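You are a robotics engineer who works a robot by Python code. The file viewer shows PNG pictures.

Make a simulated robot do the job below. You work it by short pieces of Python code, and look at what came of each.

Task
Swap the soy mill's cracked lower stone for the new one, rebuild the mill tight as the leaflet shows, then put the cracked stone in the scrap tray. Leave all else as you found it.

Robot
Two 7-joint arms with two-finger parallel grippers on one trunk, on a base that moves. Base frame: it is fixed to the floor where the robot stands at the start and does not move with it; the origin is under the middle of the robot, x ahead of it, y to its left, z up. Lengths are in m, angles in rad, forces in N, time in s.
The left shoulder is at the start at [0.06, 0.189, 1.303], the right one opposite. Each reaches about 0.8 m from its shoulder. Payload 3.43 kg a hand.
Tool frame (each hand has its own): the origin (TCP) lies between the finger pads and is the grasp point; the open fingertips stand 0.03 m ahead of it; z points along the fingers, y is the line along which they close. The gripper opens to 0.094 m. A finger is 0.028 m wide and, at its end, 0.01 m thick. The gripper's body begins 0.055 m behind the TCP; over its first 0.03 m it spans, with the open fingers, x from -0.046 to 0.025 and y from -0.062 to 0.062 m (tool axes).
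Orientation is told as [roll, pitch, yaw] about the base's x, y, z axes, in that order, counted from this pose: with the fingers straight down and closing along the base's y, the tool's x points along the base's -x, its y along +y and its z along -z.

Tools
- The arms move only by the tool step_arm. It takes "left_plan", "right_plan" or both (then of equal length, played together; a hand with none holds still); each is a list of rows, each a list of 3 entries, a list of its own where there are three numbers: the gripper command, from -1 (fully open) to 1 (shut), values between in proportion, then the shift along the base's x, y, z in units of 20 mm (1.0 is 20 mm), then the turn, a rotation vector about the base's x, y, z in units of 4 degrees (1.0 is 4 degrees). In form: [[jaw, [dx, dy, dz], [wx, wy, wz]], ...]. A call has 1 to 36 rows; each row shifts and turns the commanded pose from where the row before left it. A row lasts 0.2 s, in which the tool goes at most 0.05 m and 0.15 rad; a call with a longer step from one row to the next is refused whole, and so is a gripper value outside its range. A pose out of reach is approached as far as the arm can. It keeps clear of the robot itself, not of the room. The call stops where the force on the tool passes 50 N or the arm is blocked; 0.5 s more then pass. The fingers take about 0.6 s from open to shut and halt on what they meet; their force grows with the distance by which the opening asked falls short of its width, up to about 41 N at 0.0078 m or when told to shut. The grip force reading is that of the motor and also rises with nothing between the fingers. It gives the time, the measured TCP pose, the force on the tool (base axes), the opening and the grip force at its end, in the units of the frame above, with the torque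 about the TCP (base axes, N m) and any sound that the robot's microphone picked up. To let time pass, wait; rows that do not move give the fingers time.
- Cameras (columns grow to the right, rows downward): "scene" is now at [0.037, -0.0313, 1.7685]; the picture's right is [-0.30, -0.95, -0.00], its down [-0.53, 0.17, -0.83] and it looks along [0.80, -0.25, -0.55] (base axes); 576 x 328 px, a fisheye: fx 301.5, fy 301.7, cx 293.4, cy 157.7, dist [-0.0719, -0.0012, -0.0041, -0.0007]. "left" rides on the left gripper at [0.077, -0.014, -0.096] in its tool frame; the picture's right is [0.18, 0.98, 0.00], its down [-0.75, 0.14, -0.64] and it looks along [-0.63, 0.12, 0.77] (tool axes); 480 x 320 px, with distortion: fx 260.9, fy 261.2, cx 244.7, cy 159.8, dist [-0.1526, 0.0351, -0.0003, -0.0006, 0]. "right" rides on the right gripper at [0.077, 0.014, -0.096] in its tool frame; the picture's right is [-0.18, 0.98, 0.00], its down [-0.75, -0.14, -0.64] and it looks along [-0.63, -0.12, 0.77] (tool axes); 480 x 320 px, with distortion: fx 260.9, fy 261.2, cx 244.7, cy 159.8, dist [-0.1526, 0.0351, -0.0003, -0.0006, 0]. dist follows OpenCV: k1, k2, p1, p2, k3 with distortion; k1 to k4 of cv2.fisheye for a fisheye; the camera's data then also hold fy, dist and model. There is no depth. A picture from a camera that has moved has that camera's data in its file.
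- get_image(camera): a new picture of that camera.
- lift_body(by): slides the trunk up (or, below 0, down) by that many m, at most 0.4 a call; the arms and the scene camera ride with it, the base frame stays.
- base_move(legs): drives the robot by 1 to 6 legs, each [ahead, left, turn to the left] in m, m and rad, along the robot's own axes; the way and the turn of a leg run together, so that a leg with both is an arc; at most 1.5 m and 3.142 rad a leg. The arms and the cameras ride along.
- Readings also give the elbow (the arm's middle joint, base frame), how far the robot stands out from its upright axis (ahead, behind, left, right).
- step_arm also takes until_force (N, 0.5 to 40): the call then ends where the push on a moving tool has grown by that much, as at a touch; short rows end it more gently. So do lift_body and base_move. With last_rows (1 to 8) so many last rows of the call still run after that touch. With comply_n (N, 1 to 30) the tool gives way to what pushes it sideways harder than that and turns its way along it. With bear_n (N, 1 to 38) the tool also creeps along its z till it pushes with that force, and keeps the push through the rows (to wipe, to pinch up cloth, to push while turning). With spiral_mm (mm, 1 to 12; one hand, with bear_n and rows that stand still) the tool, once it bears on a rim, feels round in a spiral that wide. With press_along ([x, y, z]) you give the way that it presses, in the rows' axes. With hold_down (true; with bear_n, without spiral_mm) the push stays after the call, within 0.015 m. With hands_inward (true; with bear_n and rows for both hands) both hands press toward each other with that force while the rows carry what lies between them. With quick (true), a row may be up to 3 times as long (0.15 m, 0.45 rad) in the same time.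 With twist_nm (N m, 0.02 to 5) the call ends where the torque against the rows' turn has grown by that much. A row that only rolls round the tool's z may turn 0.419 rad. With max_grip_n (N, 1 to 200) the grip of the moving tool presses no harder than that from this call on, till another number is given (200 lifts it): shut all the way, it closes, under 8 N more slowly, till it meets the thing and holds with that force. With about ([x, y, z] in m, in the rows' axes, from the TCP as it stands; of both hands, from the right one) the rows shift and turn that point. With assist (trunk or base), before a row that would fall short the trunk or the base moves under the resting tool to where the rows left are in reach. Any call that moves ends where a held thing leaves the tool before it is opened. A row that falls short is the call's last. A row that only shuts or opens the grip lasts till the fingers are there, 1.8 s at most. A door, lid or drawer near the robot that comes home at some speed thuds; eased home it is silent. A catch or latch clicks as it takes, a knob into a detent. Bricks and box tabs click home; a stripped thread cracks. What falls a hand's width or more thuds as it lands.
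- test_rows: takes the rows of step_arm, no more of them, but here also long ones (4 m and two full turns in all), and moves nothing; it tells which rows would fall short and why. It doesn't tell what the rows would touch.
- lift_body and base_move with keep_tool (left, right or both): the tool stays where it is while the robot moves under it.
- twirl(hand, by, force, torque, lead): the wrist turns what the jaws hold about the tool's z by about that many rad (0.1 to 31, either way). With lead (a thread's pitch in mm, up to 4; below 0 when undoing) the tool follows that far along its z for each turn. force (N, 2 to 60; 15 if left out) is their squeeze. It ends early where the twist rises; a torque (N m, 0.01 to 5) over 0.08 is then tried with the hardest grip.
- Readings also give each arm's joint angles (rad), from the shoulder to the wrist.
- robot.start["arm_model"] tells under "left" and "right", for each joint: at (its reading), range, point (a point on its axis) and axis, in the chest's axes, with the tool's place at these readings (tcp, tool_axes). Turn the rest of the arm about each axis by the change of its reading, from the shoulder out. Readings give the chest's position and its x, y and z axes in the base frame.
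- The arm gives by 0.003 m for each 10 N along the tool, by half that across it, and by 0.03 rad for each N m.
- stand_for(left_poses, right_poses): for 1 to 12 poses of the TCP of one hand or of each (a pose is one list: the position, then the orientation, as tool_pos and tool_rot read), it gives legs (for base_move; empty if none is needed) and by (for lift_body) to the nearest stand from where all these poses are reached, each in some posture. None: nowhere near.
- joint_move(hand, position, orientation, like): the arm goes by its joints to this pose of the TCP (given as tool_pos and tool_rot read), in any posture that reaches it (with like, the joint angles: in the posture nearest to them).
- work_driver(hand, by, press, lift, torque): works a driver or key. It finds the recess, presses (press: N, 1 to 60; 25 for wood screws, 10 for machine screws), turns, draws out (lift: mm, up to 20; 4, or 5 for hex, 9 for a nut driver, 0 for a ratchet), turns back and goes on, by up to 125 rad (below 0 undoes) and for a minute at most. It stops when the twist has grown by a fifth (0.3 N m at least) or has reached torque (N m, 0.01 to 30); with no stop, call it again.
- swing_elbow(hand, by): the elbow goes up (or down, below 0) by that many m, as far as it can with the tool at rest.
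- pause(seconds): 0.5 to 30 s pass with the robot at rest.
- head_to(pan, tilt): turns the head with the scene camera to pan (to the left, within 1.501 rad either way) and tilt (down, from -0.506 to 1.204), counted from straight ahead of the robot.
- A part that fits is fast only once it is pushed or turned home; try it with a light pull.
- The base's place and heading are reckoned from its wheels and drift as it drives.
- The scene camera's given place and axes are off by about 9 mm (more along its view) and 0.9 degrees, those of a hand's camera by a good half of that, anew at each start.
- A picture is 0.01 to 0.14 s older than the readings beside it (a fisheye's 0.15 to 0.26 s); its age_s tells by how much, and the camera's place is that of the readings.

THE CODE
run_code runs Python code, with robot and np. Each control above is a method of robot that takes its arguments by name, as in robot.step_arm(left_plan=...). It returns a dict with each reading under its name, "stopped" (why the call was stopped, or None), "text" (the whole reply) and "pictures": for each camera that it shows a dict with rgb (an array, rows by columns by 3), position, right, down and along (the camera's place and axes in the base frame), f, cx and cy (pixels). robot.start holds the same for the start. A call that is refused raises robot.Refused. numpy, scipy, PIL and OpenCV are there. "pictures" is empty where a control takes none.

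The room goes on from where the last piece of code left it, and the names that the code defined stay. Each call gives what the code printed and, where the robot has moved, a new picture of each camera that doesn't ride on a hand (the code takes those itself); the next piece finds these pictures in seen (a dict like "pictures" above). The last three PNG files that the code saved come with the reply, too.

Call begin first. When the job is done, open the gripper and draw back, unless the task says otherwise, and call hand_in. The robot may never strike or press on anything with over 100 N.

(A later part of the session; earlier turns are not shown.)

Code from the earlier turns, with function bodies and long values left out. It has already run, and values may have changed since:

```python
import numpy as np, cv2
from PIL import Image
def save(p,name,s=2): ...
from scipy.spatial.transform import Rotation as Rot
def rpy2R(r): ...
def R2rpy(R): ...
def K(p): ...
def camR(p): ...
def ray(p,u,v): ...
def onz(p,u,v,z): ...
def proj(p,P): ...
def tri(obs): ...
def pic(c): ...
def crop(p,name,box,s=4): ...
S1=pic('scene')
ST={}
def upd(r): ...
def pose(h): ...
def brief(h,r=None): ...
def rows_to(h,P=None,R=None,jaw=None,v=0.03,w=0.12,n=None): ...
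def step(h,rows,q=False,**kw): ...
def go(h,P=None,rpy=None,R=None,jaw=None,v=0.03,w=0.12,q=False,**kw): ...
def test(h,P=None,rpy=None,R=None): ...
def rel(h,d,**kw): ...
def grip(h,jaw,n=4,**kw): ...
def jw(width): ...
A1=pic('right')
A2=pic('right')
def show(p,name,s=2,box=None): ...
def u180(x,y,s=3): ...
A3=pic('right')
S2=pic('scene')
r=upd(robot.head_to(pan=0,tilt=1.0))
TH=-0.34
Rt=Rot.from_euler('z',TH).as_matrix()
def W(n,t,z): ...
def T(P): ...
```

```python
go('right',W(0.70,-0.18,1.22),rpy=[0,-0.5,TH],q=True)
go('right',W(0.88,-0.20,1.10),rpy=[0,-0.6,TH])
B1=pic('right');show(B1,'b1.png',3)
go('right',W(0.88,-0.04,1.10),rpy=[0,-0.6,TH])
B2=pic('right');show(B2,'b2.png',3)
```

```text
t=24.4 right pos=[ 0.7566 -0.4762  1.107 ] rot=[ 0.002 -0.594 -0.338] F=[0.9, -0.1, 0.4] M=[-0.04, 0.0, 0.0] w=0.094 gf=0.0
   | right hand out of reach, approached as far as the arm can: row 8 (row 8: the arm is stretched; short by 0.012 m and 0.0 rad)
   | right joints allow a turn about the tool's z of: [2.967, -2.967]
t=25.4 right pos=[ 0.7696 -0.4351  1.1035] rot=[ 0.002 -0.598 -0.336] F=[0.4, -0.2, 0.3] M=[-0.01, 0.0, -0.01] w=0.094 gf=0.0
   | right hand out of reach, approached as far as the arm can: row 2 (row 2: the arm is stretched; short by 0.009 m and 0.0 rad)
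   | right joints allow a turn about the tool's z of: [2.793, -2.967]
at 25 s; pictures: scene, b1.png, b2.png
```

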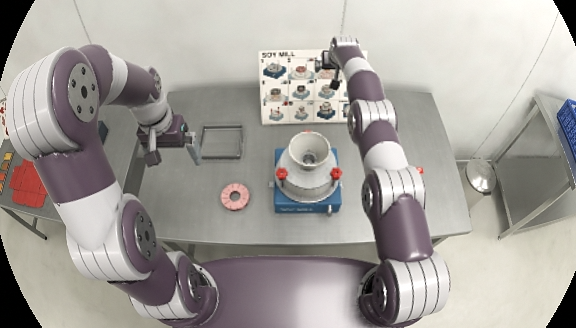

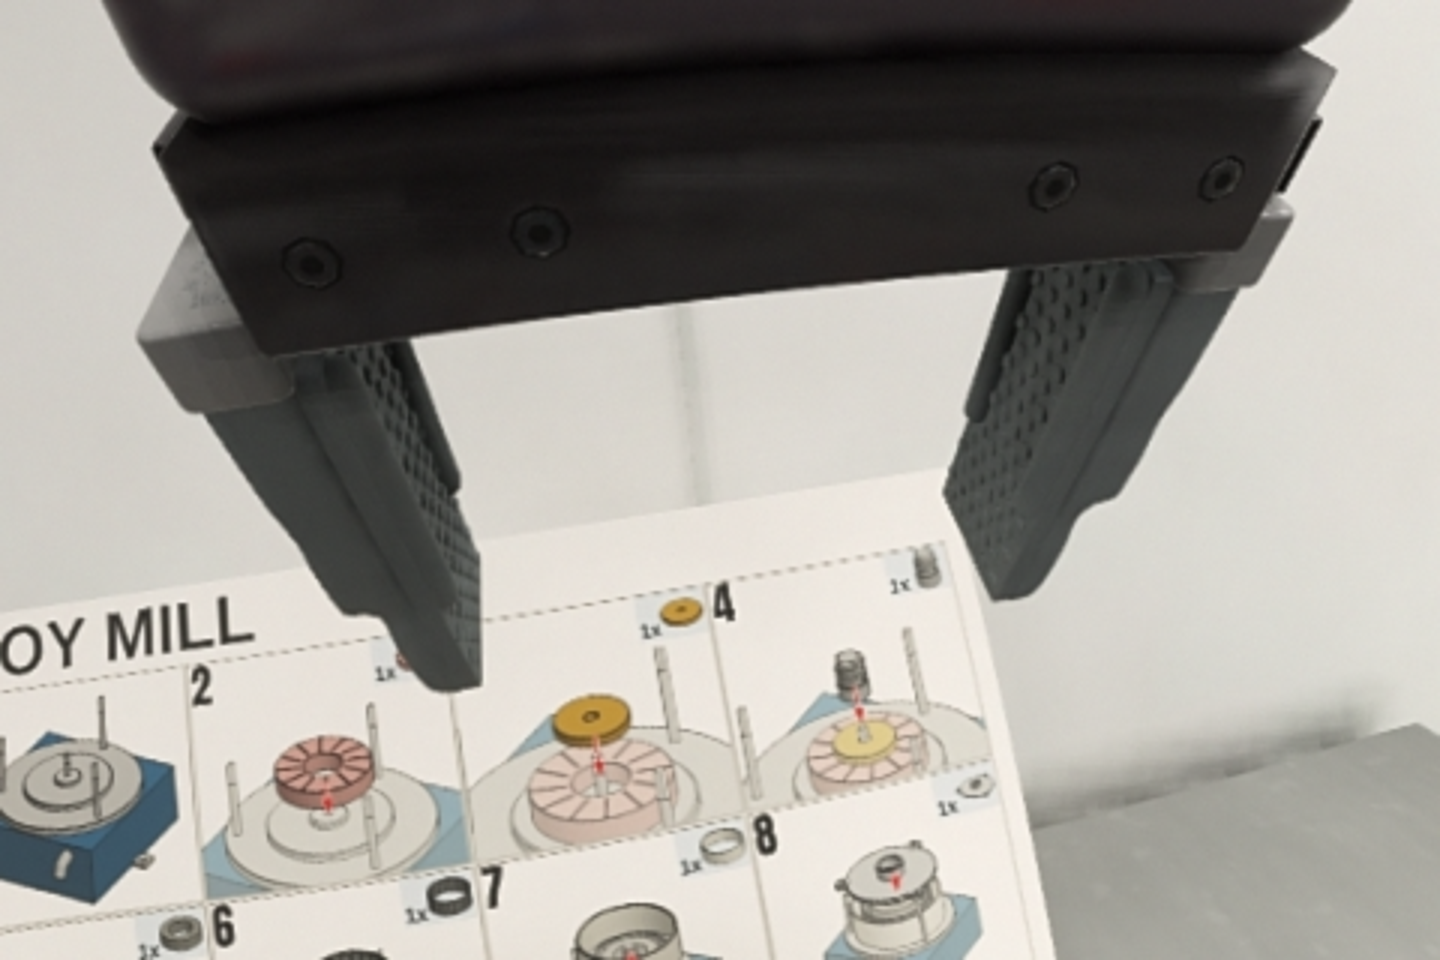

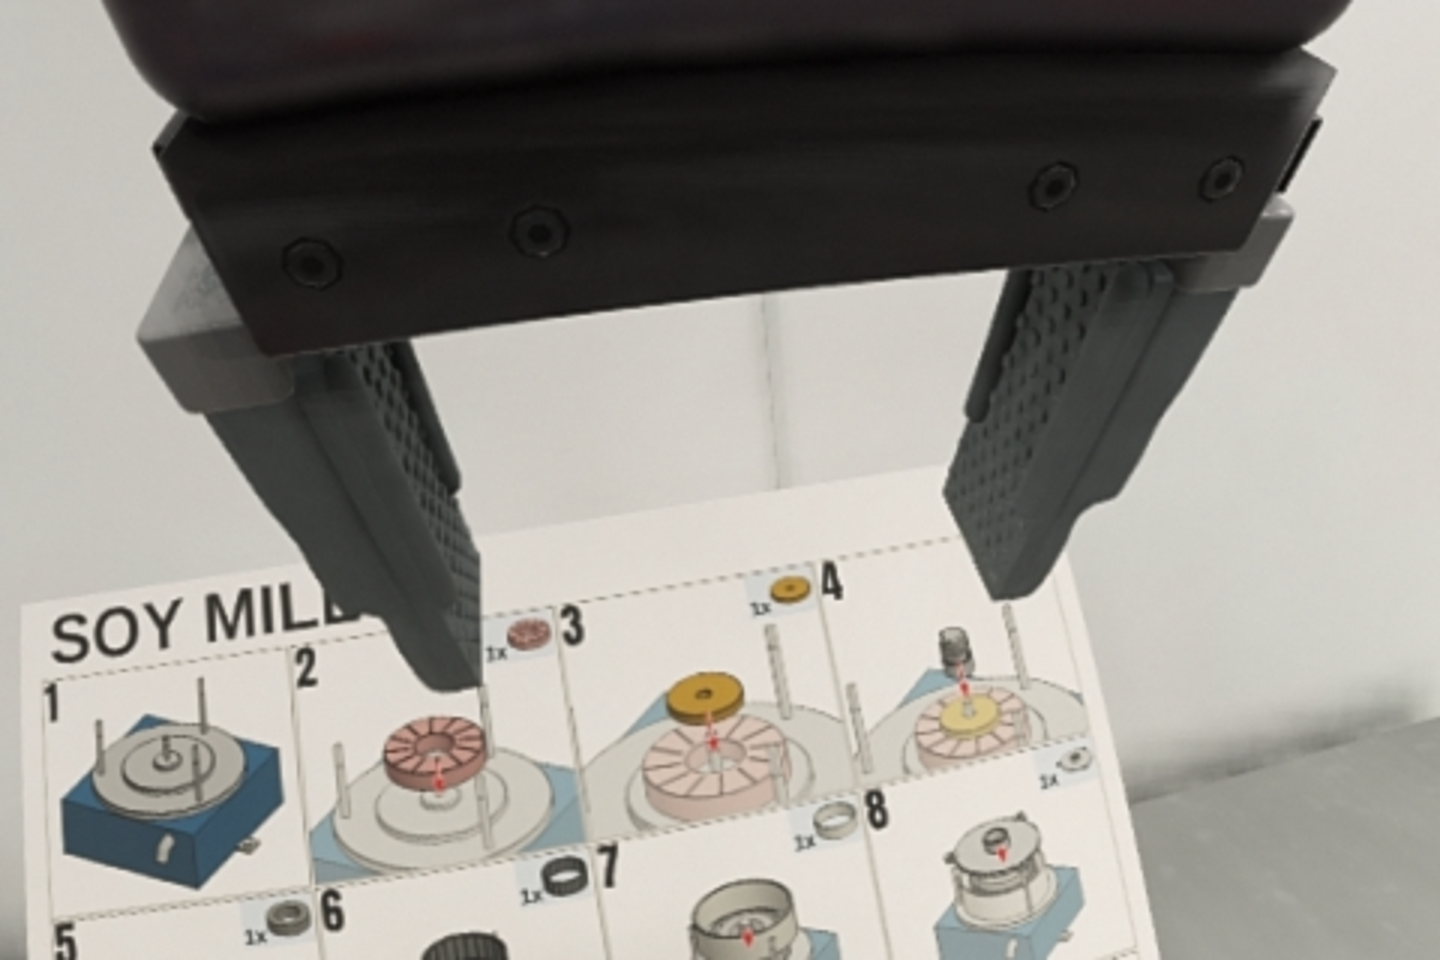

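```python
go('right',W(0.84,-0.14,1.10),rpy=[0,-0.45,TH])
r=upd(robot.lift_body(by=-0.10,keep_tool='both')); brief('right',r); brief('left')
go('right',W(0.87,-0.20,1.04),rpy=[0,-0.45,TH])
B3=pic('right');show(B3,'b3.png',3)
go('right',W(0.87,-0.06,1.05),rpy=[0,-0.45,TH])
B4=pic('right');show(B4,'b4.png',3)
```

```text
t=27.0 right pos=[ 0.7428 -0.4104  1.1019] rot=[-0.006 -0.45  -0.344] F=[0.7, -0.4, -0.9] M=[0.01, 0.02, 0.0] w=0.094 gf=0.1
   | right joints allow a turn about the tool's z of: [2.793, -3.142]
t=28.6 right pos=[ 0.7447 -0.4101  1.1013] rot=[-0.004 -0.449 -0.344] F=[0.6, 0.3, 0.8] M=[0.02, 0.0, -0.03] w=0.094 gf=0.1
   | left hand out of reach, approached as far as the arm can: row 1
t=28.6 left pos=[0.5189 0.0774 1.2189] rot=[ 0.     0.002 -0.348] F=[0.0, 0.4, 0.0] M=[-0.02, 0.03, -0.01] w=0.094 gf=0.1
t=29.4 right pos=[ 0.7438 -0.423   1.0915] rot=[-0.004 -0.449 -0.344] F=[-1.0, -0.2, 0.0] M=[0.02, -0.02, -0.03] w=0.094 gf=0.0
   | right hand out of reach, approached as far as the arm can: row 1 (row 1: joint 6 at its end (1 is at the shoulder); short by 0.009 m and 0.0 rad)
   | right joints allow a turn about the tool's z of: [2.793, -2.967]
t=29.9 right pos=[ 0.7474 -0.414   1.0866] rot=[-0.008 -0.448 -0.344] F=[-0.6, 1.0, 1.0] M=[0.0, 0.01, -0.01] w=0.094 gf=0.1
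   | right hand out of reach, approached as far as the arm can: row 1 (row 1: joint 6 at its end (1 is at the shoulder); short by 0.018 m and 0.0 rad)
   | right joints allow a turn about the tool's z of: [2.793, -2.967]
at 30 s; pictures: scene, b3.png, b4.png
```

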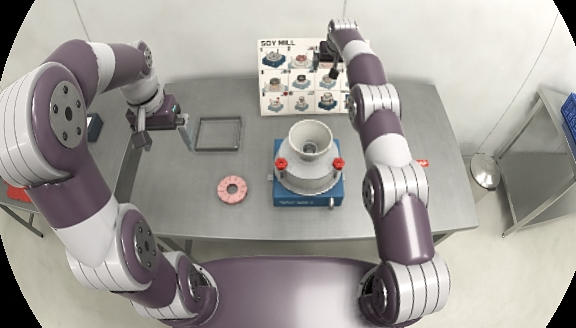

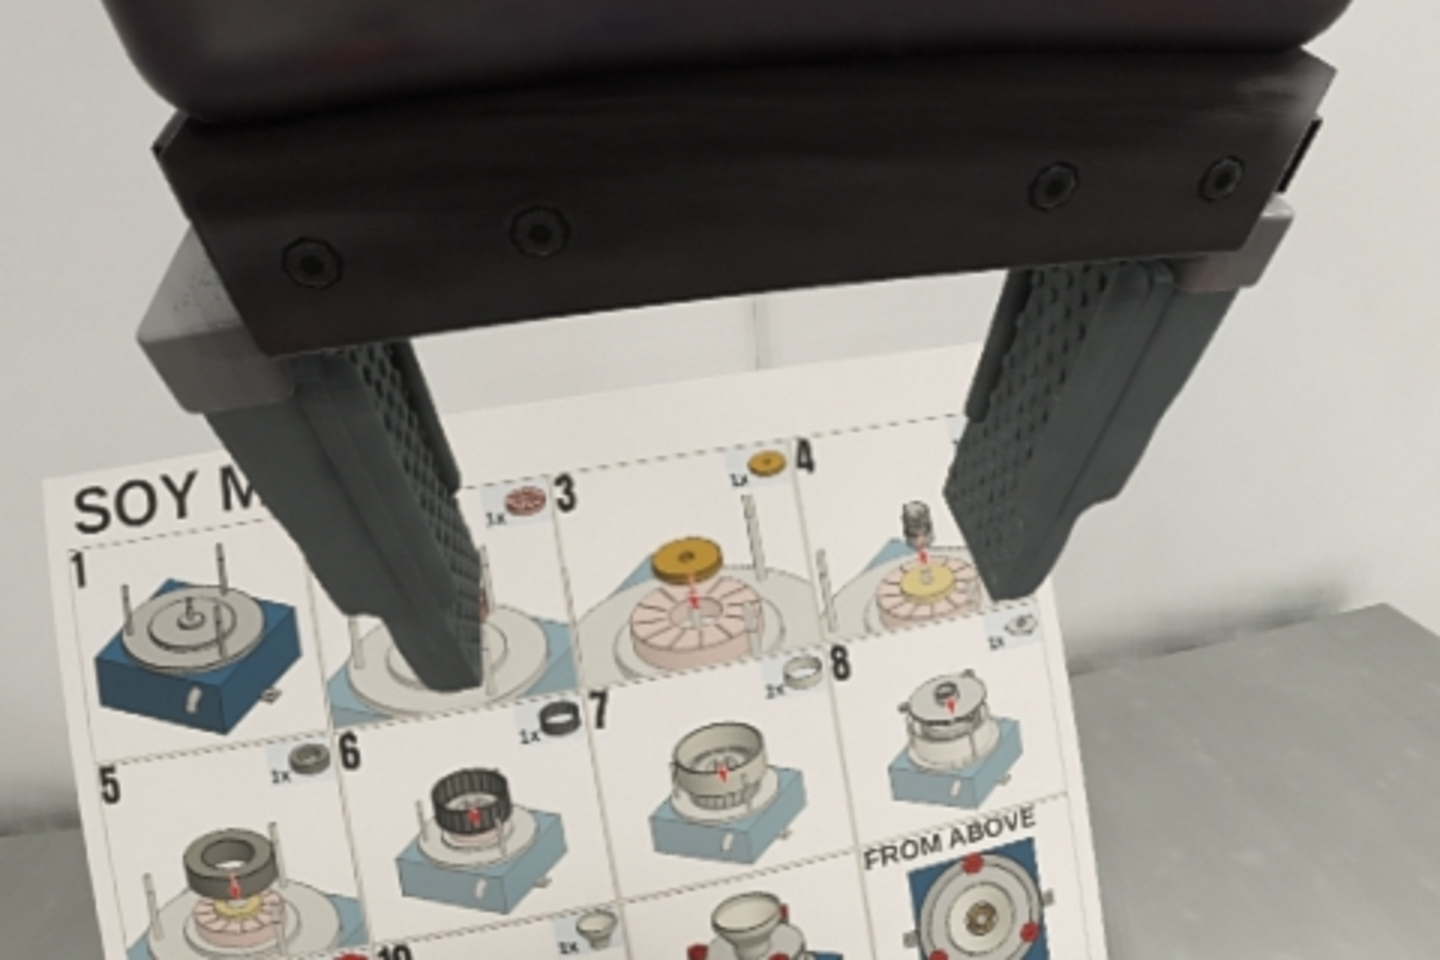

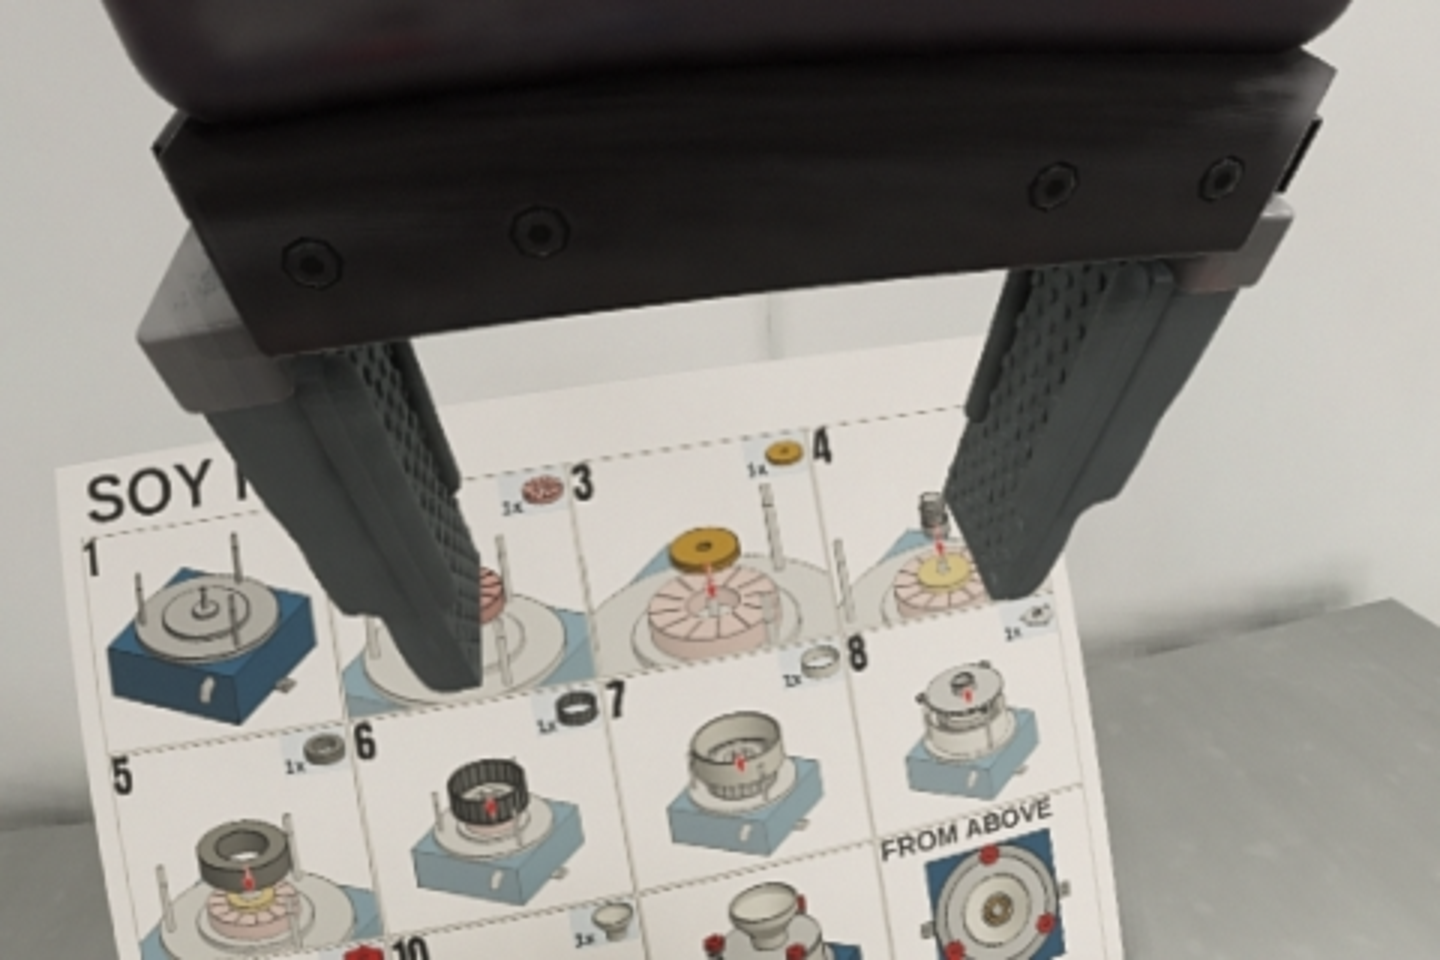

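```python
AM=robot.start['arm_model']
def fk(h,q):
    m=AM[h]; Rr=np.eye(3); t=np.zeros(3); pts=[]
    for i in range(7):
        a=np.array(m['axis'][i]);p=np.array(m['point'][i])
        pts.append(Rr@p+t)
        Ri=Rot.from_rotvec(a/np.linalg.norm(a)*(q[i]-m['at'][i])).as_matrix()
        t=t+Rr@(p-Ri@p); Rr=Rr@Ri
    return Rr@np.array(m['tcp'])+t, Rr@np.array(m['tool_axes']).T, pts
m=AM['right'];rg=np.array(m['range'])
print(ST['chest position'],ST['trunk travel left (down, up)'],ST['right_joint angles'])
res=[]
s0=sum(m['at'][1:4])+m['at'][5]
print(s0)
for q2 in np.linspace(*rg[1],50):
  for q3 in np.linspace(*rg[2],25):
    for q6 in np.linspace(-1,0.95,20):
        q4=s0-q2-q3-q6
        if rg[3,0]<q4<rg[3,1]:
            P,_,_=fk('right',[0,q2,q3,q4,0,q6,0]); res.append((P[0]-0.0586,P[2]))
res=np.array(res)
for z in np.arange(0.05,-0.7,-0.05):
    s=res[abs(res[:,1]-z)<0.01]
    if len(s): print(round(z,2),s[:,0].min().round(3),s[:,0].max().round(3))
```

```text
[0.0988, -0.0352, 1.2458] [-0.816, 0.174] [-0.091, 1.447, -0.192, 0.478, -0.054, 0.96, 0.11]
3.1416
-0.05 0.173 0.406
-0.1 0.177 0.468
-0.15 0.151 0.509
-0.2 0.106 0.537
-0.25 -0.061 0.552
-0.3 -0.036 0.561
-0.35 -0.022 0.561
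-0.4 -0.019 0.555
-0.45 -0.035 0.543
-0.5 -0.067 0.52
-0.55 -0.144 0.489
-0.6 -0.285 0.452
-0.65 -0.25 0.401
at 30 s; pictures: none, as the robot has not moved
```

```python
go('right',W(0.68,-0.22,1.16),rpy=[0,-0.3,TH])
go('left',W(0.42,0.32,1.15),rpy=[0,0,TH])
r=upd(robot.base_move(legs=[[0.08,0.06,0.005]])); print(r['text'])
print(T(ST['chest position']))
```

```text
t=32.4 right pos=[ 0.5679 -0.4335  1.1617] rot=[ 0.003 -0.304 -0.335] F=[1.3, 0.5, -0.4] M=[-0.01, 0.03, 0.04] w=0.094 gf=0.0
   | right joints allow a turn about the tool's z of: [3.142, -2.793]
t=33.8 left pos=[0.5023 0.1599 1.1496] rot=[ 0.001  0.001 -0.338] F=[0.1, 0.1, 0.7] M=[-0.01, 0.03, -0.02] w=0.094 gf=0.0
   | left joints allow a turn about the tool's z of: [2.443, -3.491]
time: 35.6
left_tool_pos: [0.5965, 0.1912, 1.1496]
left_tool_rot: [0.004, 0.001, -0.333]
left_force: [0.2, 0.3, -0.5]
left_moment: [-0.03, 0.01, 0.01]
left_grip_width: 0.094
left_grip_force: 0.1
left_joint angles: [0.476, 0.126, 0.131, 2.231, -0.005, 0.653, -0.464]
left_elbow: [0.4046, 0.1674, 1.548]
right_tool_pos: [0.6644, -0.4016, 1.1621]
right_tool_rot: [0.003, -0.305, -0.332]
right_force: [0.4, 0.5, -0.1]
right_moment: [0.01, 0.01, -0.02]
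right_grip_width: 0.094
right_grip_force: 0.1
right_joint angles: [0.061, 0.586, 0.075, 1.506, 0.042, 0.667, -0.101]
right_elbow: [0.379, -0.2858, 1.4806]
trunk travel left (down, up): [-0.819, 0.171]
robot x, y, heading: [0.194, -0.0083, -0.339]
stands out: [0.604, 0.264, 0.383, 0.278]
chest position: [0.1929, -0.0058, 1.2457]
chest axes: [[0.9421, -0.3353, -0.0012], [0.3353, 0.9421, -0.0001], [0.0012, -0.0003, 1.0]]
head pan, tilt: [0.0, 1.0]
[0.1837916  0.05886168 1.2457    ]
at 36 s; pictures: scene
```

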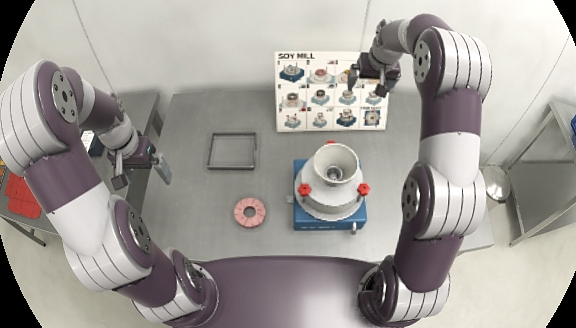

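```python
go('right',W(0.87,-0.21,1.08),rpy=[0,-0.45,TH],q=True)
go('right',W(0.87,-0.21,1.02),rpy=[0,-0.42,TH])
B3=pic('right');show(B3,'b3.png',3)
go('right',W(0.87,-0.21,1.04),rpy=[0,-0.35,TH],q=True)
go('right',W(0.87,-0.04,1.04),rpy=[0,-0.35,TH])
B4=pic('right');show(B4,'b4.png',3)
```

```text
t=37.8 right pos=[ 0.7495 -0.4879  1.0213] rot=[-0.001 -0.43  -0.342] F=[0.2, -0.7, -0.5] M=[-0.03, -0.01, 0.01] w=0.094 gf=0.1
   | right joints allow a turn about the tool's z of: [3.142, -2.793]
t=40.2 right pos=[ 0.808  -0.3265  1.0388] rot=[ 0.001 -0.355 -0.337] F=[0.6, -0.4, 0.0] M=[-0.01, 0.02, 0.0] w=0.094 gf=0.0
   | right joints allow a turn about the tool's z of: [2.793, -3.142]
at 40 s; pictures: scene, b3.png, b4.png
```

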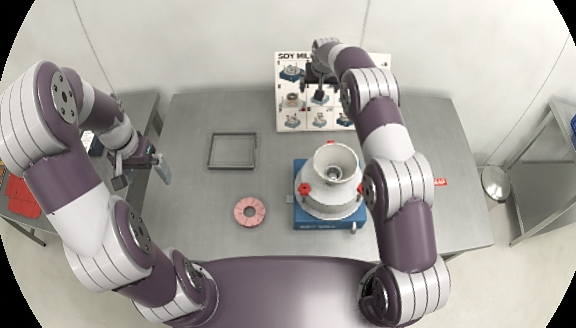

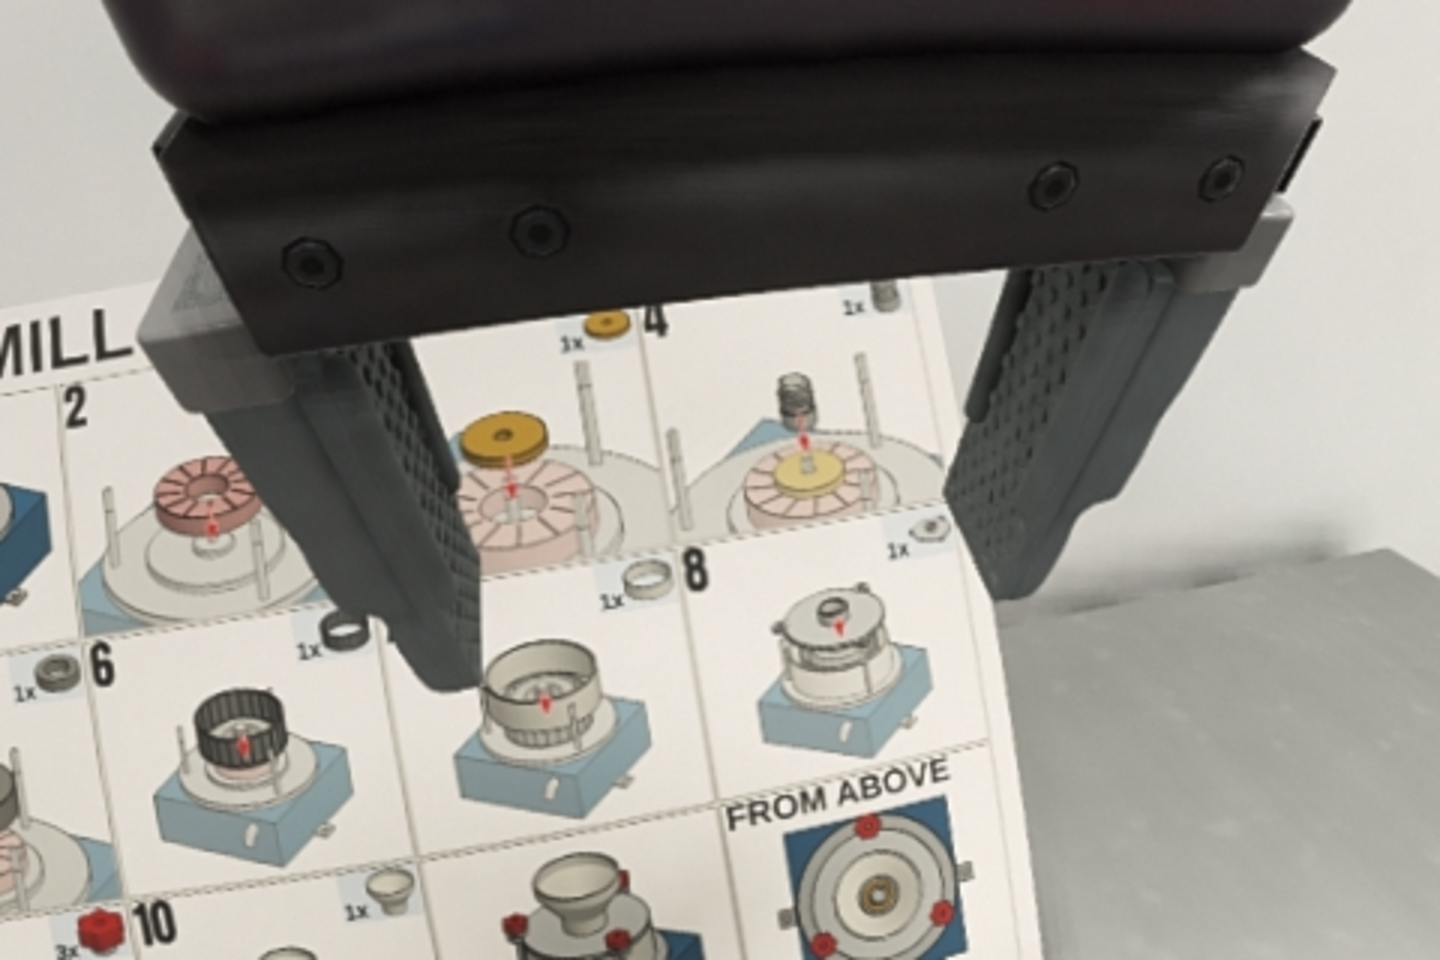

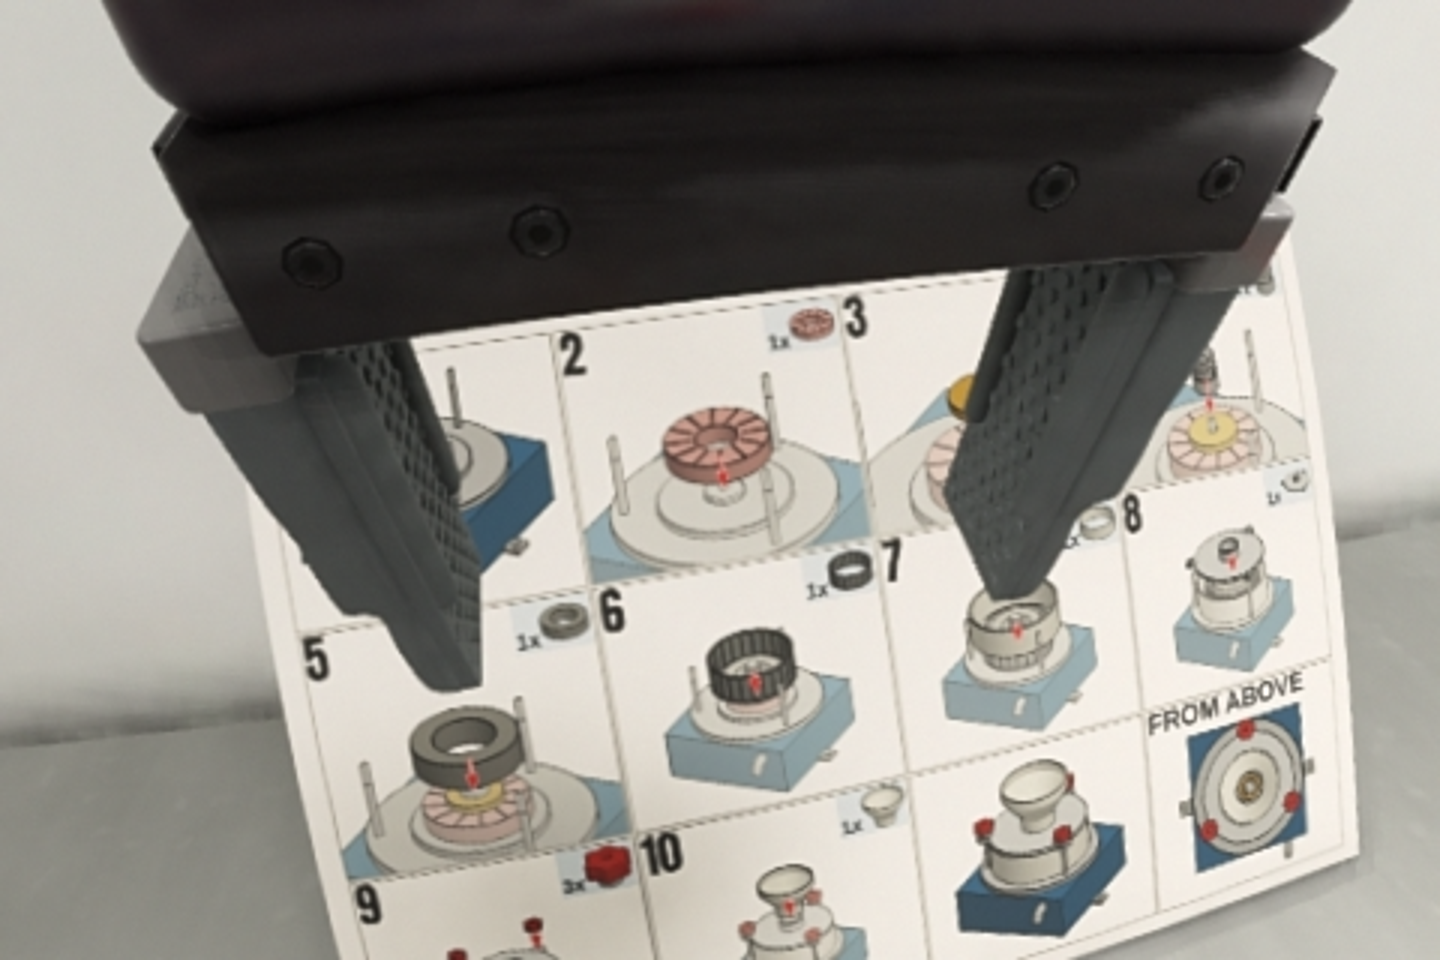

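```python
go('right',W(0.83,0.03,1.04),rpy=[0,-0.2,TH])
B5=pic('right');show(B5,'b5.png',3)
go('right',W(0.80,0.03,1.16),rpy=[0,-0.3,TH],q=True)
go('right',W(0.58,-0.057,1.17),rpy=[0,0,TH])
C1=pic('right');save(C1,'c1.png',2)
```

```text
t=41.4 right pos=[ 0.79   -0.249   1.0408] rot=[-0.003 -0.201 -0.338] F=[1.3, 0.5, 0.5] M=[0.0, -0.01, -0.01] w=0.094 gf=0.1
   | right joints allow a turn about the tool's z of: [2.618, -3.316]
t=45.2 right pos=[ 0.5288 -0.2495  1.1728] rot=[ 0.005  0.003 -0.341] F=[0.1, 0.2, 0.1] M=[0.02, 0.02, -0.02] w=0.094 gf=0.0
   | right joints allow a turn about the tool's z of: [2.793, -3.142]
at 45 s; pictures: scene, b5.png, c1.png
```

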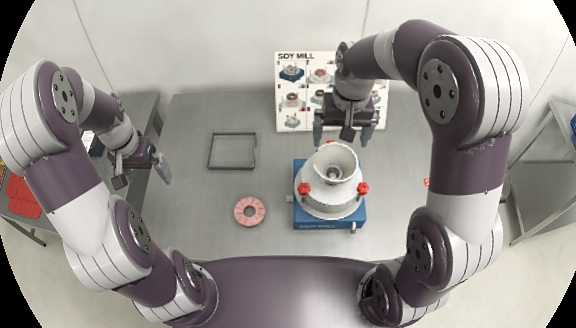

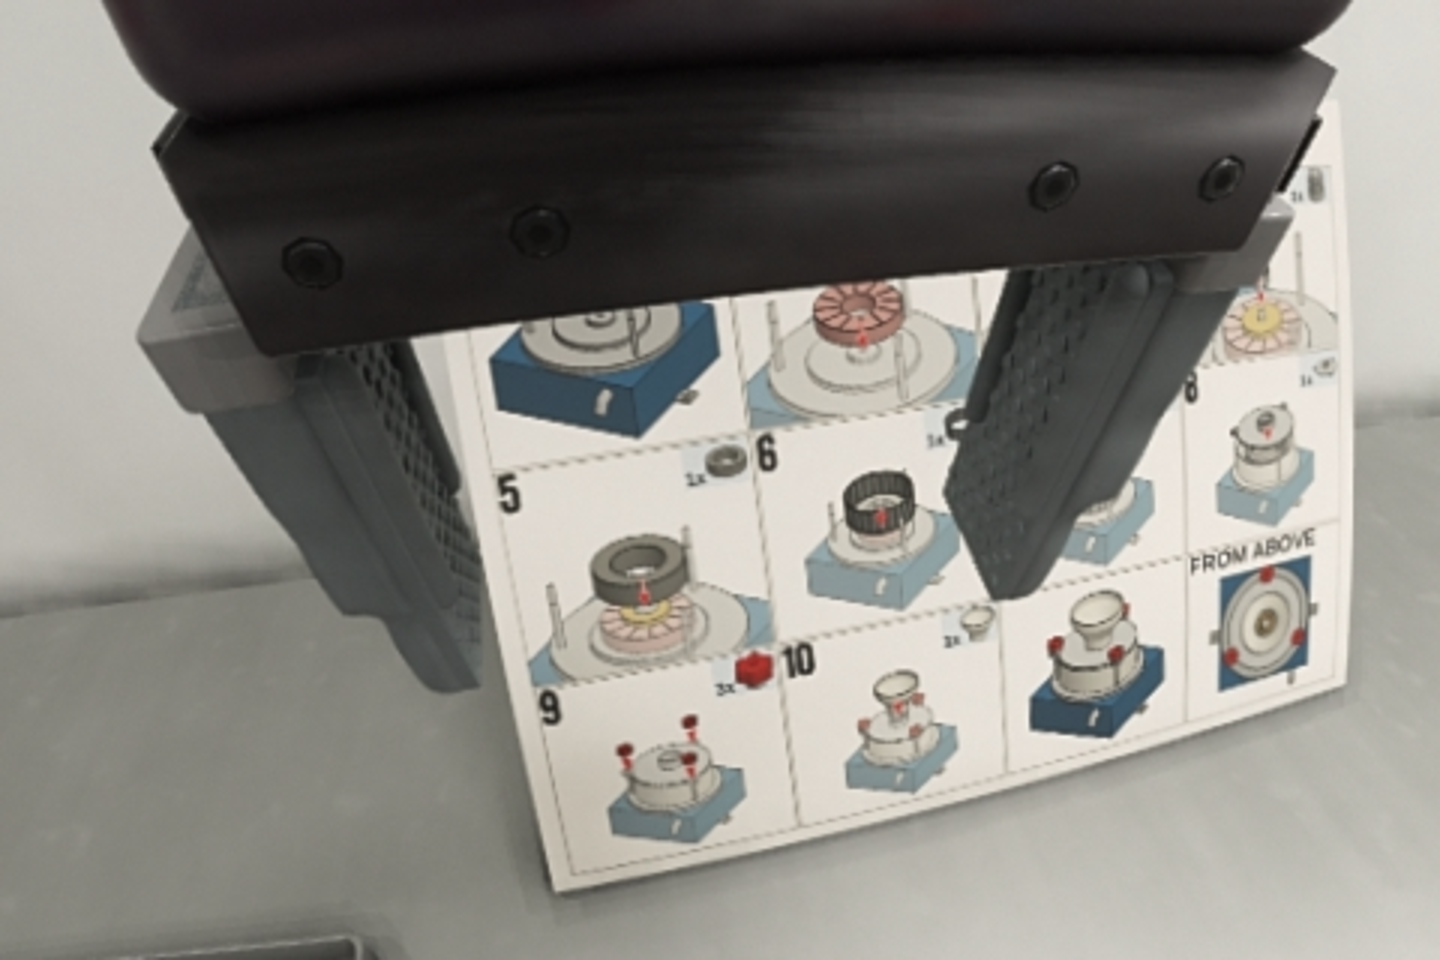

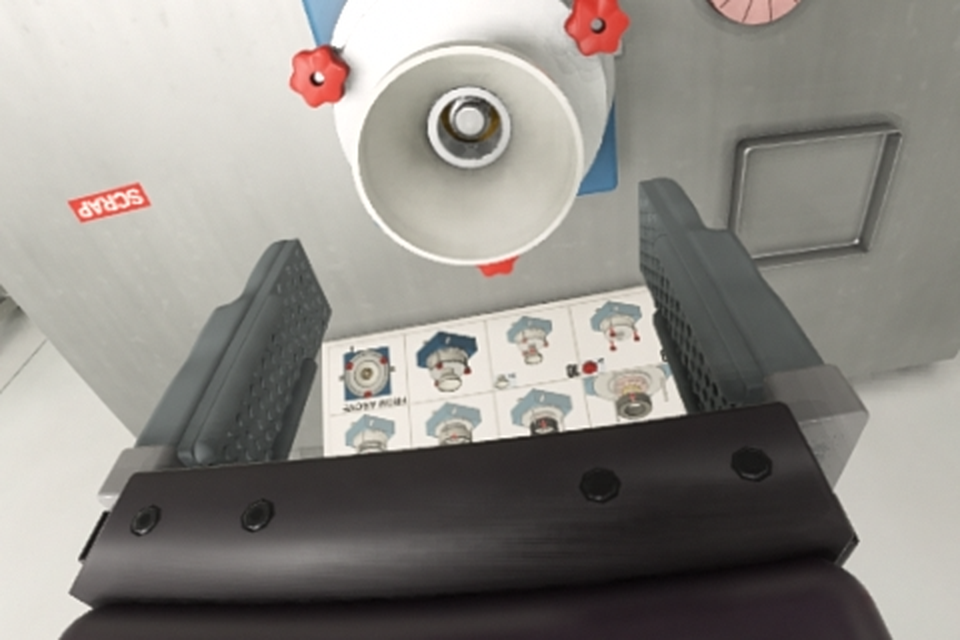

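```python
def snap(h='right'):
    p=pic(h); p['tp'],p['tR']=pose(h); return p
CAL=[]
C1['tp'],C1['tR']=pose('right'); CAL.append(C1)
def view(n,t,z,yaw,pitch=0,roll=0,h='right'):
    go(h,W(n,t,z),R=Rot.from_euler('z',TH+yaw).as_matrix()@rpy2R([roll,pitch,0]),q=True,w=0.14)
    upd(robot.pause(seconds=0.5))
    return snap(h)
for a in [(0.50,-0.057,1.16,0),(0.50,0.03,1.14,-0.7),(0.56,0.02,1.16,-1.4),(0.62,0.03,1.17,-2.0),(0.52,-0.15,1.14,0.7),(0.58,-0.15,1.16,1.5),(0.65,-0.13,1.17,2.2),(0.62,-0.06,1.17,0,0.3),(0.50,-0.2,1.12,0)]:
    CAL.append(view(*a))
def sheet(ps,name,cols=3,s=1):
    rows=(len(ps)+cols-1)//cols
    im=Image.new('RGB',(480*cols,320*rows))
    for i,p in enumerate(ps): im.paste(Image.fromarray(p['rgb'] if isinstance(p,dict) else p),(480*(i%cols),320*(i//cols)))
    if s!=1: im=im.resize((int(im.width*s),int(im.height*s)),Image.BICUBIC)
    im.save(name)
sheet(CAL[1:],'cal.png')
```

```text
at 68 s; pictures: scene, cal.png
```

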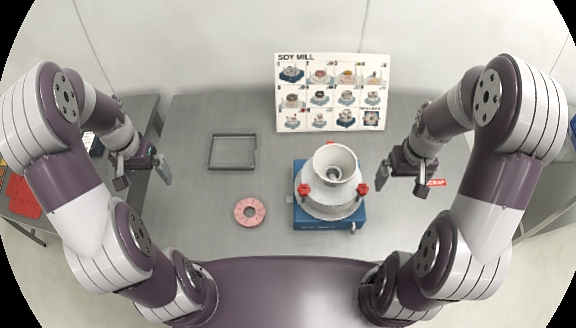

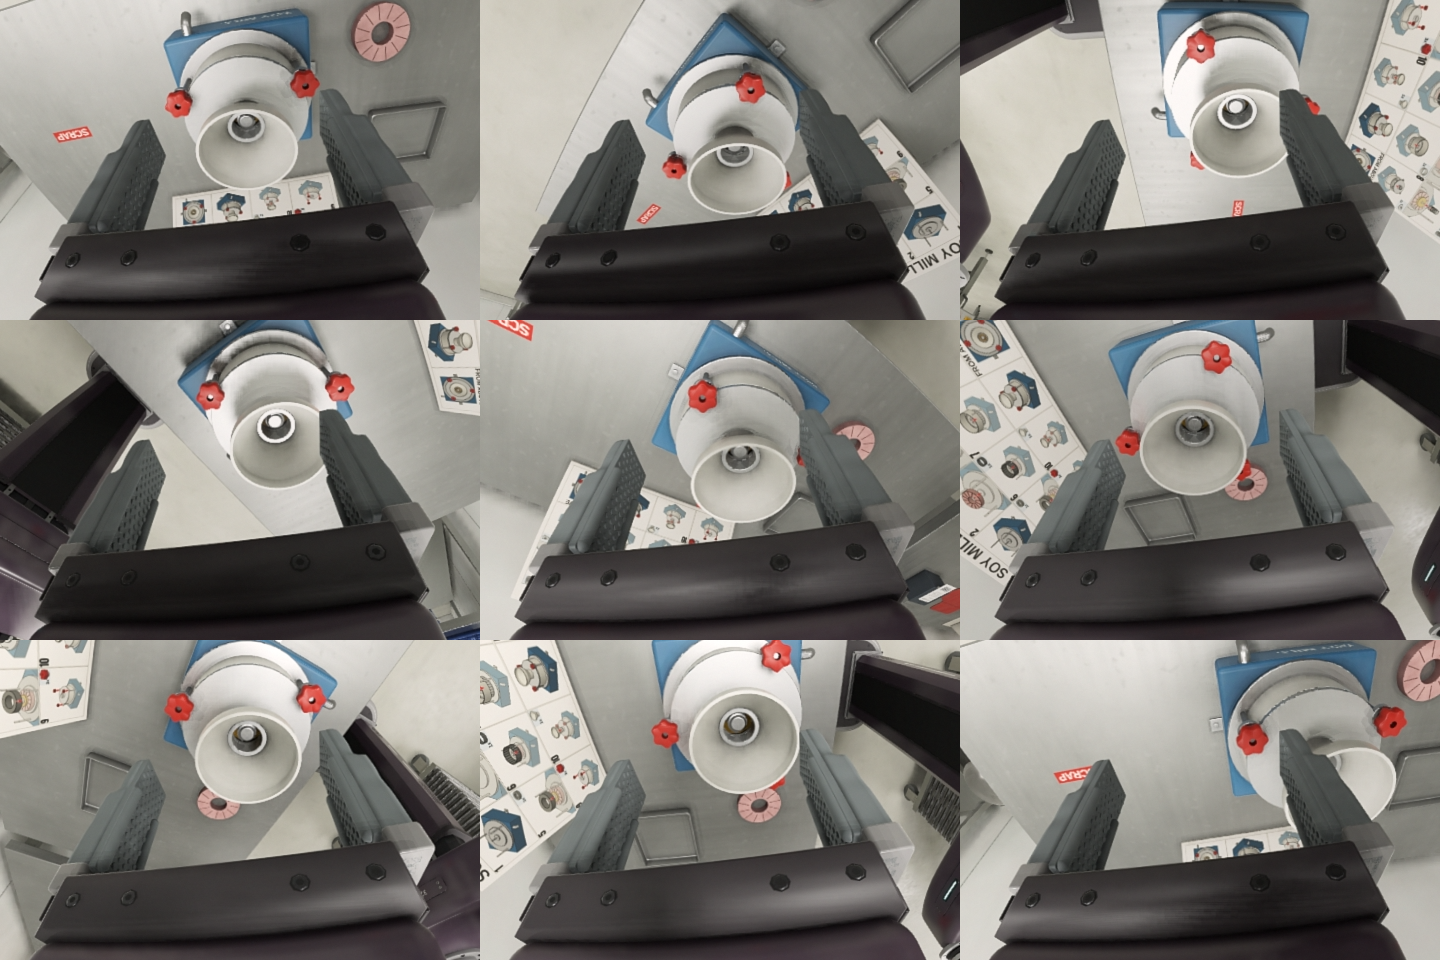

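```python
from scipy import ndimage as ndi
from scipy.optimize import least_squares
def redblobs(p,amin=60):
    a=p['rgb'].astype(float); m=(a[...,0]>1.7*a[...,1])&(a[...,0]>1.6*a[...,2])&(a[...,0]>70)
    m=ndi.binary_fill_holes(m); l,n=ndi.label(m); out=[]
    for i in range(1,n+1):
        ys,xs=np.nonzero(l==i)
        if len(xs)>amin: out.append((xs.mean(),ys.mean(),len(xs),xs.min()==0 or ys.min()==0 or xs.max()==479))
    return out
kn0=[W(0.55,0.025,0.955),W(0.55,-0.14,0.955),W(0.69,-0.057,0.955)]
obs=[]
for i,p in enumerate(CAL):
    bl=redblobs(p)
    for k,X in enumerate(kn0):
        uv=proj(p,X)[0]; d=np.linalg.norm(X-p['position'])
        for b in bl:
            if np.hypot(b[0]-uv[0],b[1]-uv[1])<30:
                dia=2*np.sqrt(b[2]/np.pi)*d/261
                print(i,k,np.round(uv),np.round(b,1),round(dia,4))
                if not b[3] and dia>0.026: obs.append((i,k,b[0],b[1]))
p=CAL[0]; print((p['position']-p['tp'])@p['tR'], p['tR'].T@camR(p))
p=CAL[3]; print((p['position']-p['tp'])@p['tR'], p['tR'].T@camR(p))
```

```text
0 0 [313.  -5.] [297.9  12.3 665.    1. ] 0.0363
0 1 [168.  25.] [159.2  37.6 628.    0. ] 0.036
0 2 [259. 116.] [248.9 133.5  94.    0. ] 0.0153
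1 0 [319.  72.] [304.3  83.4 578.    0. ] 0.0346
1 1 [186.  94.] [178.6 103.3 511.    0. ] 0.0334
2 0 [274.  74.] [270.3  87.3 628.    0. ] 0.0333
2 1 [195. 161.] [194.3 167.5 370.    0. ] 0.0315
3 0 [235.  35.] [240.3  45.3 541.    0. ] 0.031
3 1 [239. 153.] [235.1 162.1  74.    0. ] 0.0142
3 2 [345. 102.] [352.4 106.2 127.    0. ] 0.0176
4 0 [203.  74.] [209.9  75.4 545.    0. ] 0.0342
4 2 [334.  65.] [339.1  66.7 554.    0. ] 0.0354
5 1 [241.  71.] [222.4  76.  682.    0. ] 0.0341
6 0 [295. 153.] [284.9 151.2 153.    0. ] 0.0209
6 1 [274.  40.] [256.1  36.9 699.    0. ] 0.0359
6 2 [186. 127.] [168.1 122.3 460.    0. ] 0.0341
7 1 [323.  66.] [310.7  58.2 599.    0. ] 0.0366
7 2 [192.  77.] [178.7  67.1 600.    0. ] 0.0363
8 0 [308. 141.] [297.6 144.2  77.    0. ] 0.0148
8 1 [313.  19.] [295.8  15.  682.    1. ] 0.0375
8 2 [203.  98.] [185.   93.3 549.    0. ] 0.0349
9 0 [450.  68.] [429.7  81.2 732.    0. ] 0.0419
9 1 [306.  86.] [291.6  98.8 701.    0. ] 0.0336
[ 0.07606308  0.01635891 -0.09699167] [[-0.18533132 -0.75380693 -0.63044808]
 [ 0.98266719 -0.14095627 -0.12037686]
 [ 0.00185733 -0.6417771   0.76691982]]
[ 0.07639194  0.01335644 -0.09767644] [[-1.83142931e-01 -7.54142761e-01 -6.30685784e-01]
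 [ 9.83089820e-01 -1.40558341e-01 -1.17448005e-01]
 [-1.16857158e-04 -6.41546178e-01  7.67131069e-01]]
at 68 s; pictures: none, as the robot has not moved
```

```python
for p in CAL: print(((p['position']-p['tp'])@p['tR']).round(4), Rot.from_matrix(p['tR'].T@camR(p)).as_rotvec().round(4), p['position'])
def corr(p,x):
    q=dict(p); Rc=camR(p); q['position']=p['position']+Rc@x[:3]; R2=Rc@Rot.from_rotvec(x[3:6]).as_matrix()
    q['right'],q['down'],q['along']=R2.T; return q
def resid(x):
    out=[]
    for i,k,u,v in obs: out+=list(proj(corr(CAL[i],x[:6]),x[6+3*k:9+3*k])[0]-[u,v])
    return np.r_[out,x[:3]/0.004*0.7,x[3:6]/0.008*0.7]
s=least_squares(resid,np.r_[np.zeros(6),np.ravel(kn0)],x_scale=0.001)
print(s.x[:6].round(4)); print(s.fun[:-6].reshape(-1,2).round(1).tolist())
for k in range(3): print(T(s.x[6+3*k:9+3*k]).round(4))
print(np.sqrt(np.diag(np.linalg.inv(s.jac.T@s.jac)))*0.7)
```

```text
[ 0.0761  0.0164 -0.097 ] [-0.5035 -0.6106  1.6769] [ 0.4627 -0.2092  1.2701]
[ 0.0756  0.0149 -0.0978] [-0.5052 -0.6047  1.675 ] [ 0.3849 -0.1786  1.2557]
[ 0.0771  0.015  -0.0952] [-0.5071 -0.608   1.6777] [ 0.4561 -0.0656  1.2386]
[ 0.0764  0.0134 -0.0977] [-0.5055 -0.6082  1.6756] [ 0.5614 -0.0951  1.2544]
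[ 0.0775  0.0139 -0.0959] [-0.5071 -0.6082  1.6755] [ 0.6561 -0.1314  1.2668]
[ 0.0743  0.0139 -0.0963] [-0.5047 -0.6094  1.6754] [ 0.3652 -0.3292  1.2369]
[ 0.0765  0.0135 -0.0968] [-0.5057 -0.6105  1.6748] [ 0.4548 -0.3984  1.257 ]
[ 0.0752  0.0126 -0.0974] [-0.5054 -0.608   1.6765] [ 0.5812 -0.4167  1.2672]
[ 0.0752  0.0132 -0.0975] [-0.5064 -0.608   1.676 ] [ 0.5437 -0.3872  1.2713]
[ 0.075   0.0138 -0.0971] [-0.5097 -0.6078  1.6738] [ 0.3395 -0.316   1.2171]
[ 0.0045 -0.0025 -0.0018  0.0004  0.0114 -0.0047]
[[0.4, -0.0], [-0.2, 0.4], [-0.6, 0.3], [-0.6, 0.2], [-0.3, -0.1], [0.2, -0.4], [-0.1, -0.2], [0.2, -0.2], [0.7, 0.7], [-0.4, 0.6], [0.4, 1.0], [0.5, -0.6], [0.5, -0.7], [-0.1, -0.2], [0.1, -0.2], [-0.5, -0.6]]
[0.5625 0.0158 0.9497]
[ 0.5619 -0.1483  0.9493]
[ 0.7041 -0.0668  0.9497]
[0.00190323 0.00282111 0.00318652 0.00577998 0.00523713 0.00375617
 0.00057704 0.00058778 0.00404772 0.00051822 0.00049811 0.00407328
 0.00071775 0.00067679 0.00429805]
at 68 s; pictures: none, as the robot has not moved
```

```python
XC=s.x[:6].copy()
base=None
for i in range(8):
    d=[0.1,0,0] if i<4 else [0,0,0.1]
    step('right',[[-1,d,[0,0,0]]],q=True)
    p=snap()
    Rc=camR(p)
    if base is None: base=(p['tp'].copy(),p['position'].copy())
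    print(((p['tp']-base[0])*1000).round(1),((p['position']-base[1])*1000).round(1),ST['right_tool_rot'],Rot.from_matrix(Rc).as_rotvec().round(4),ST['right_joint angles'],ST['chest position'])
for i in range(3):
    upd(robot.pause(seconds=0.5)); p=snap(); print(((p['tp']-base[0])*1000).round(1),((p['position']-base[1])*1000).round(1),ST['right_force'])
```

```text
[0. 0. 0.] [0. 0. 0.] [0.001, 0.008, -0.339] [2.1692 1.2551 0.4507] [0.253, 0.044, 0.372, 2.199, 0.002, 0.532, -0.258] [0.1924, -0.0056, 1.2503]
[ 2.5 -1.2  2.6] [ 2.3 -2.   1.1] [0.001, 0.008, -0.339] [2.1725 1.2545 0.452 ] [0.25, 0.049, 0.37, 2.192, 0.002, 0.538, -0.255] [0.1925, -0.0056, 1.2503]
[ 4.9 -0.4  2.8] [ 2.7 -0.9  2.3] [0.001, 0.008, -0.339] [2.1719 1.2551 0.4534] [0.244, 0.051, 0.368, 2.19, 0.0, 0.539, -0.25] [0.1924, -0.0056, 1.2503]
[7.5 0.6 2.5] [ 6.4 -0.8  0.5] [0.001, 0.008, -0.337] [2.171  1.2533 0.452 ] [0.237, 0.058, 0.367, 2.182, 0.002, 0.543, -0.243] [0.1926, -0.0056, 1.2503]
[ 6.2 -0.2  4.5] [4.7 0.5 3.7] [0.001, 0.008, -0.339] [2.1708 1.253  0.4512] [0.239, 0.054, 0.365, 2.182, 0.002, 0.548, -0.244] [0.1924, -0.0055, 1.2503]
[ 6.6 -1.4  6.6] [ 5.4 -1.5  5.5] [0.001, 0.007, -0.34] [2.1693 1.2529 0.4517] [0.239, 0.049, 0.36, 2.182, 0.002, 0.557, -0.244] [0.1924, -0.0055, 1.2503]
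[ 6.4 -0.7  8.8] [6.4 0.2 7. ] [0.002, 0.007, -0.338] [2.1698 1.2539 0.4538] [0.239, 0.045, 0.356, 2.18, 0.002, 0.565, -0.244] [0.1924, -0.0055, 1.2503]
[ 7.  -0.5 10.5] [ 5.2 -1.7  8.5] [0.002, 0.007, -0.339] [2.1702 1.2532 0.4511] [0.239, 0.042, 0.353, 2.18, 0.002, 0.572, -0.244] [0.1923, -0.0056, 1.2503]
[ 7.  -0.5 10.4] [ 5.3 -1.7  8.4] [0.1, -1.0, 0.4]
[ 7.1 -0.5 10.4] [ 5.3 -1.7  8.4] [0.6, 0.2, 0.0]
[ 7.1 -0.5 10.4] [ 5.3 -1.7  8.4] [0.1, -0.2, -0.1]
at 75 s; pictures: scene
```

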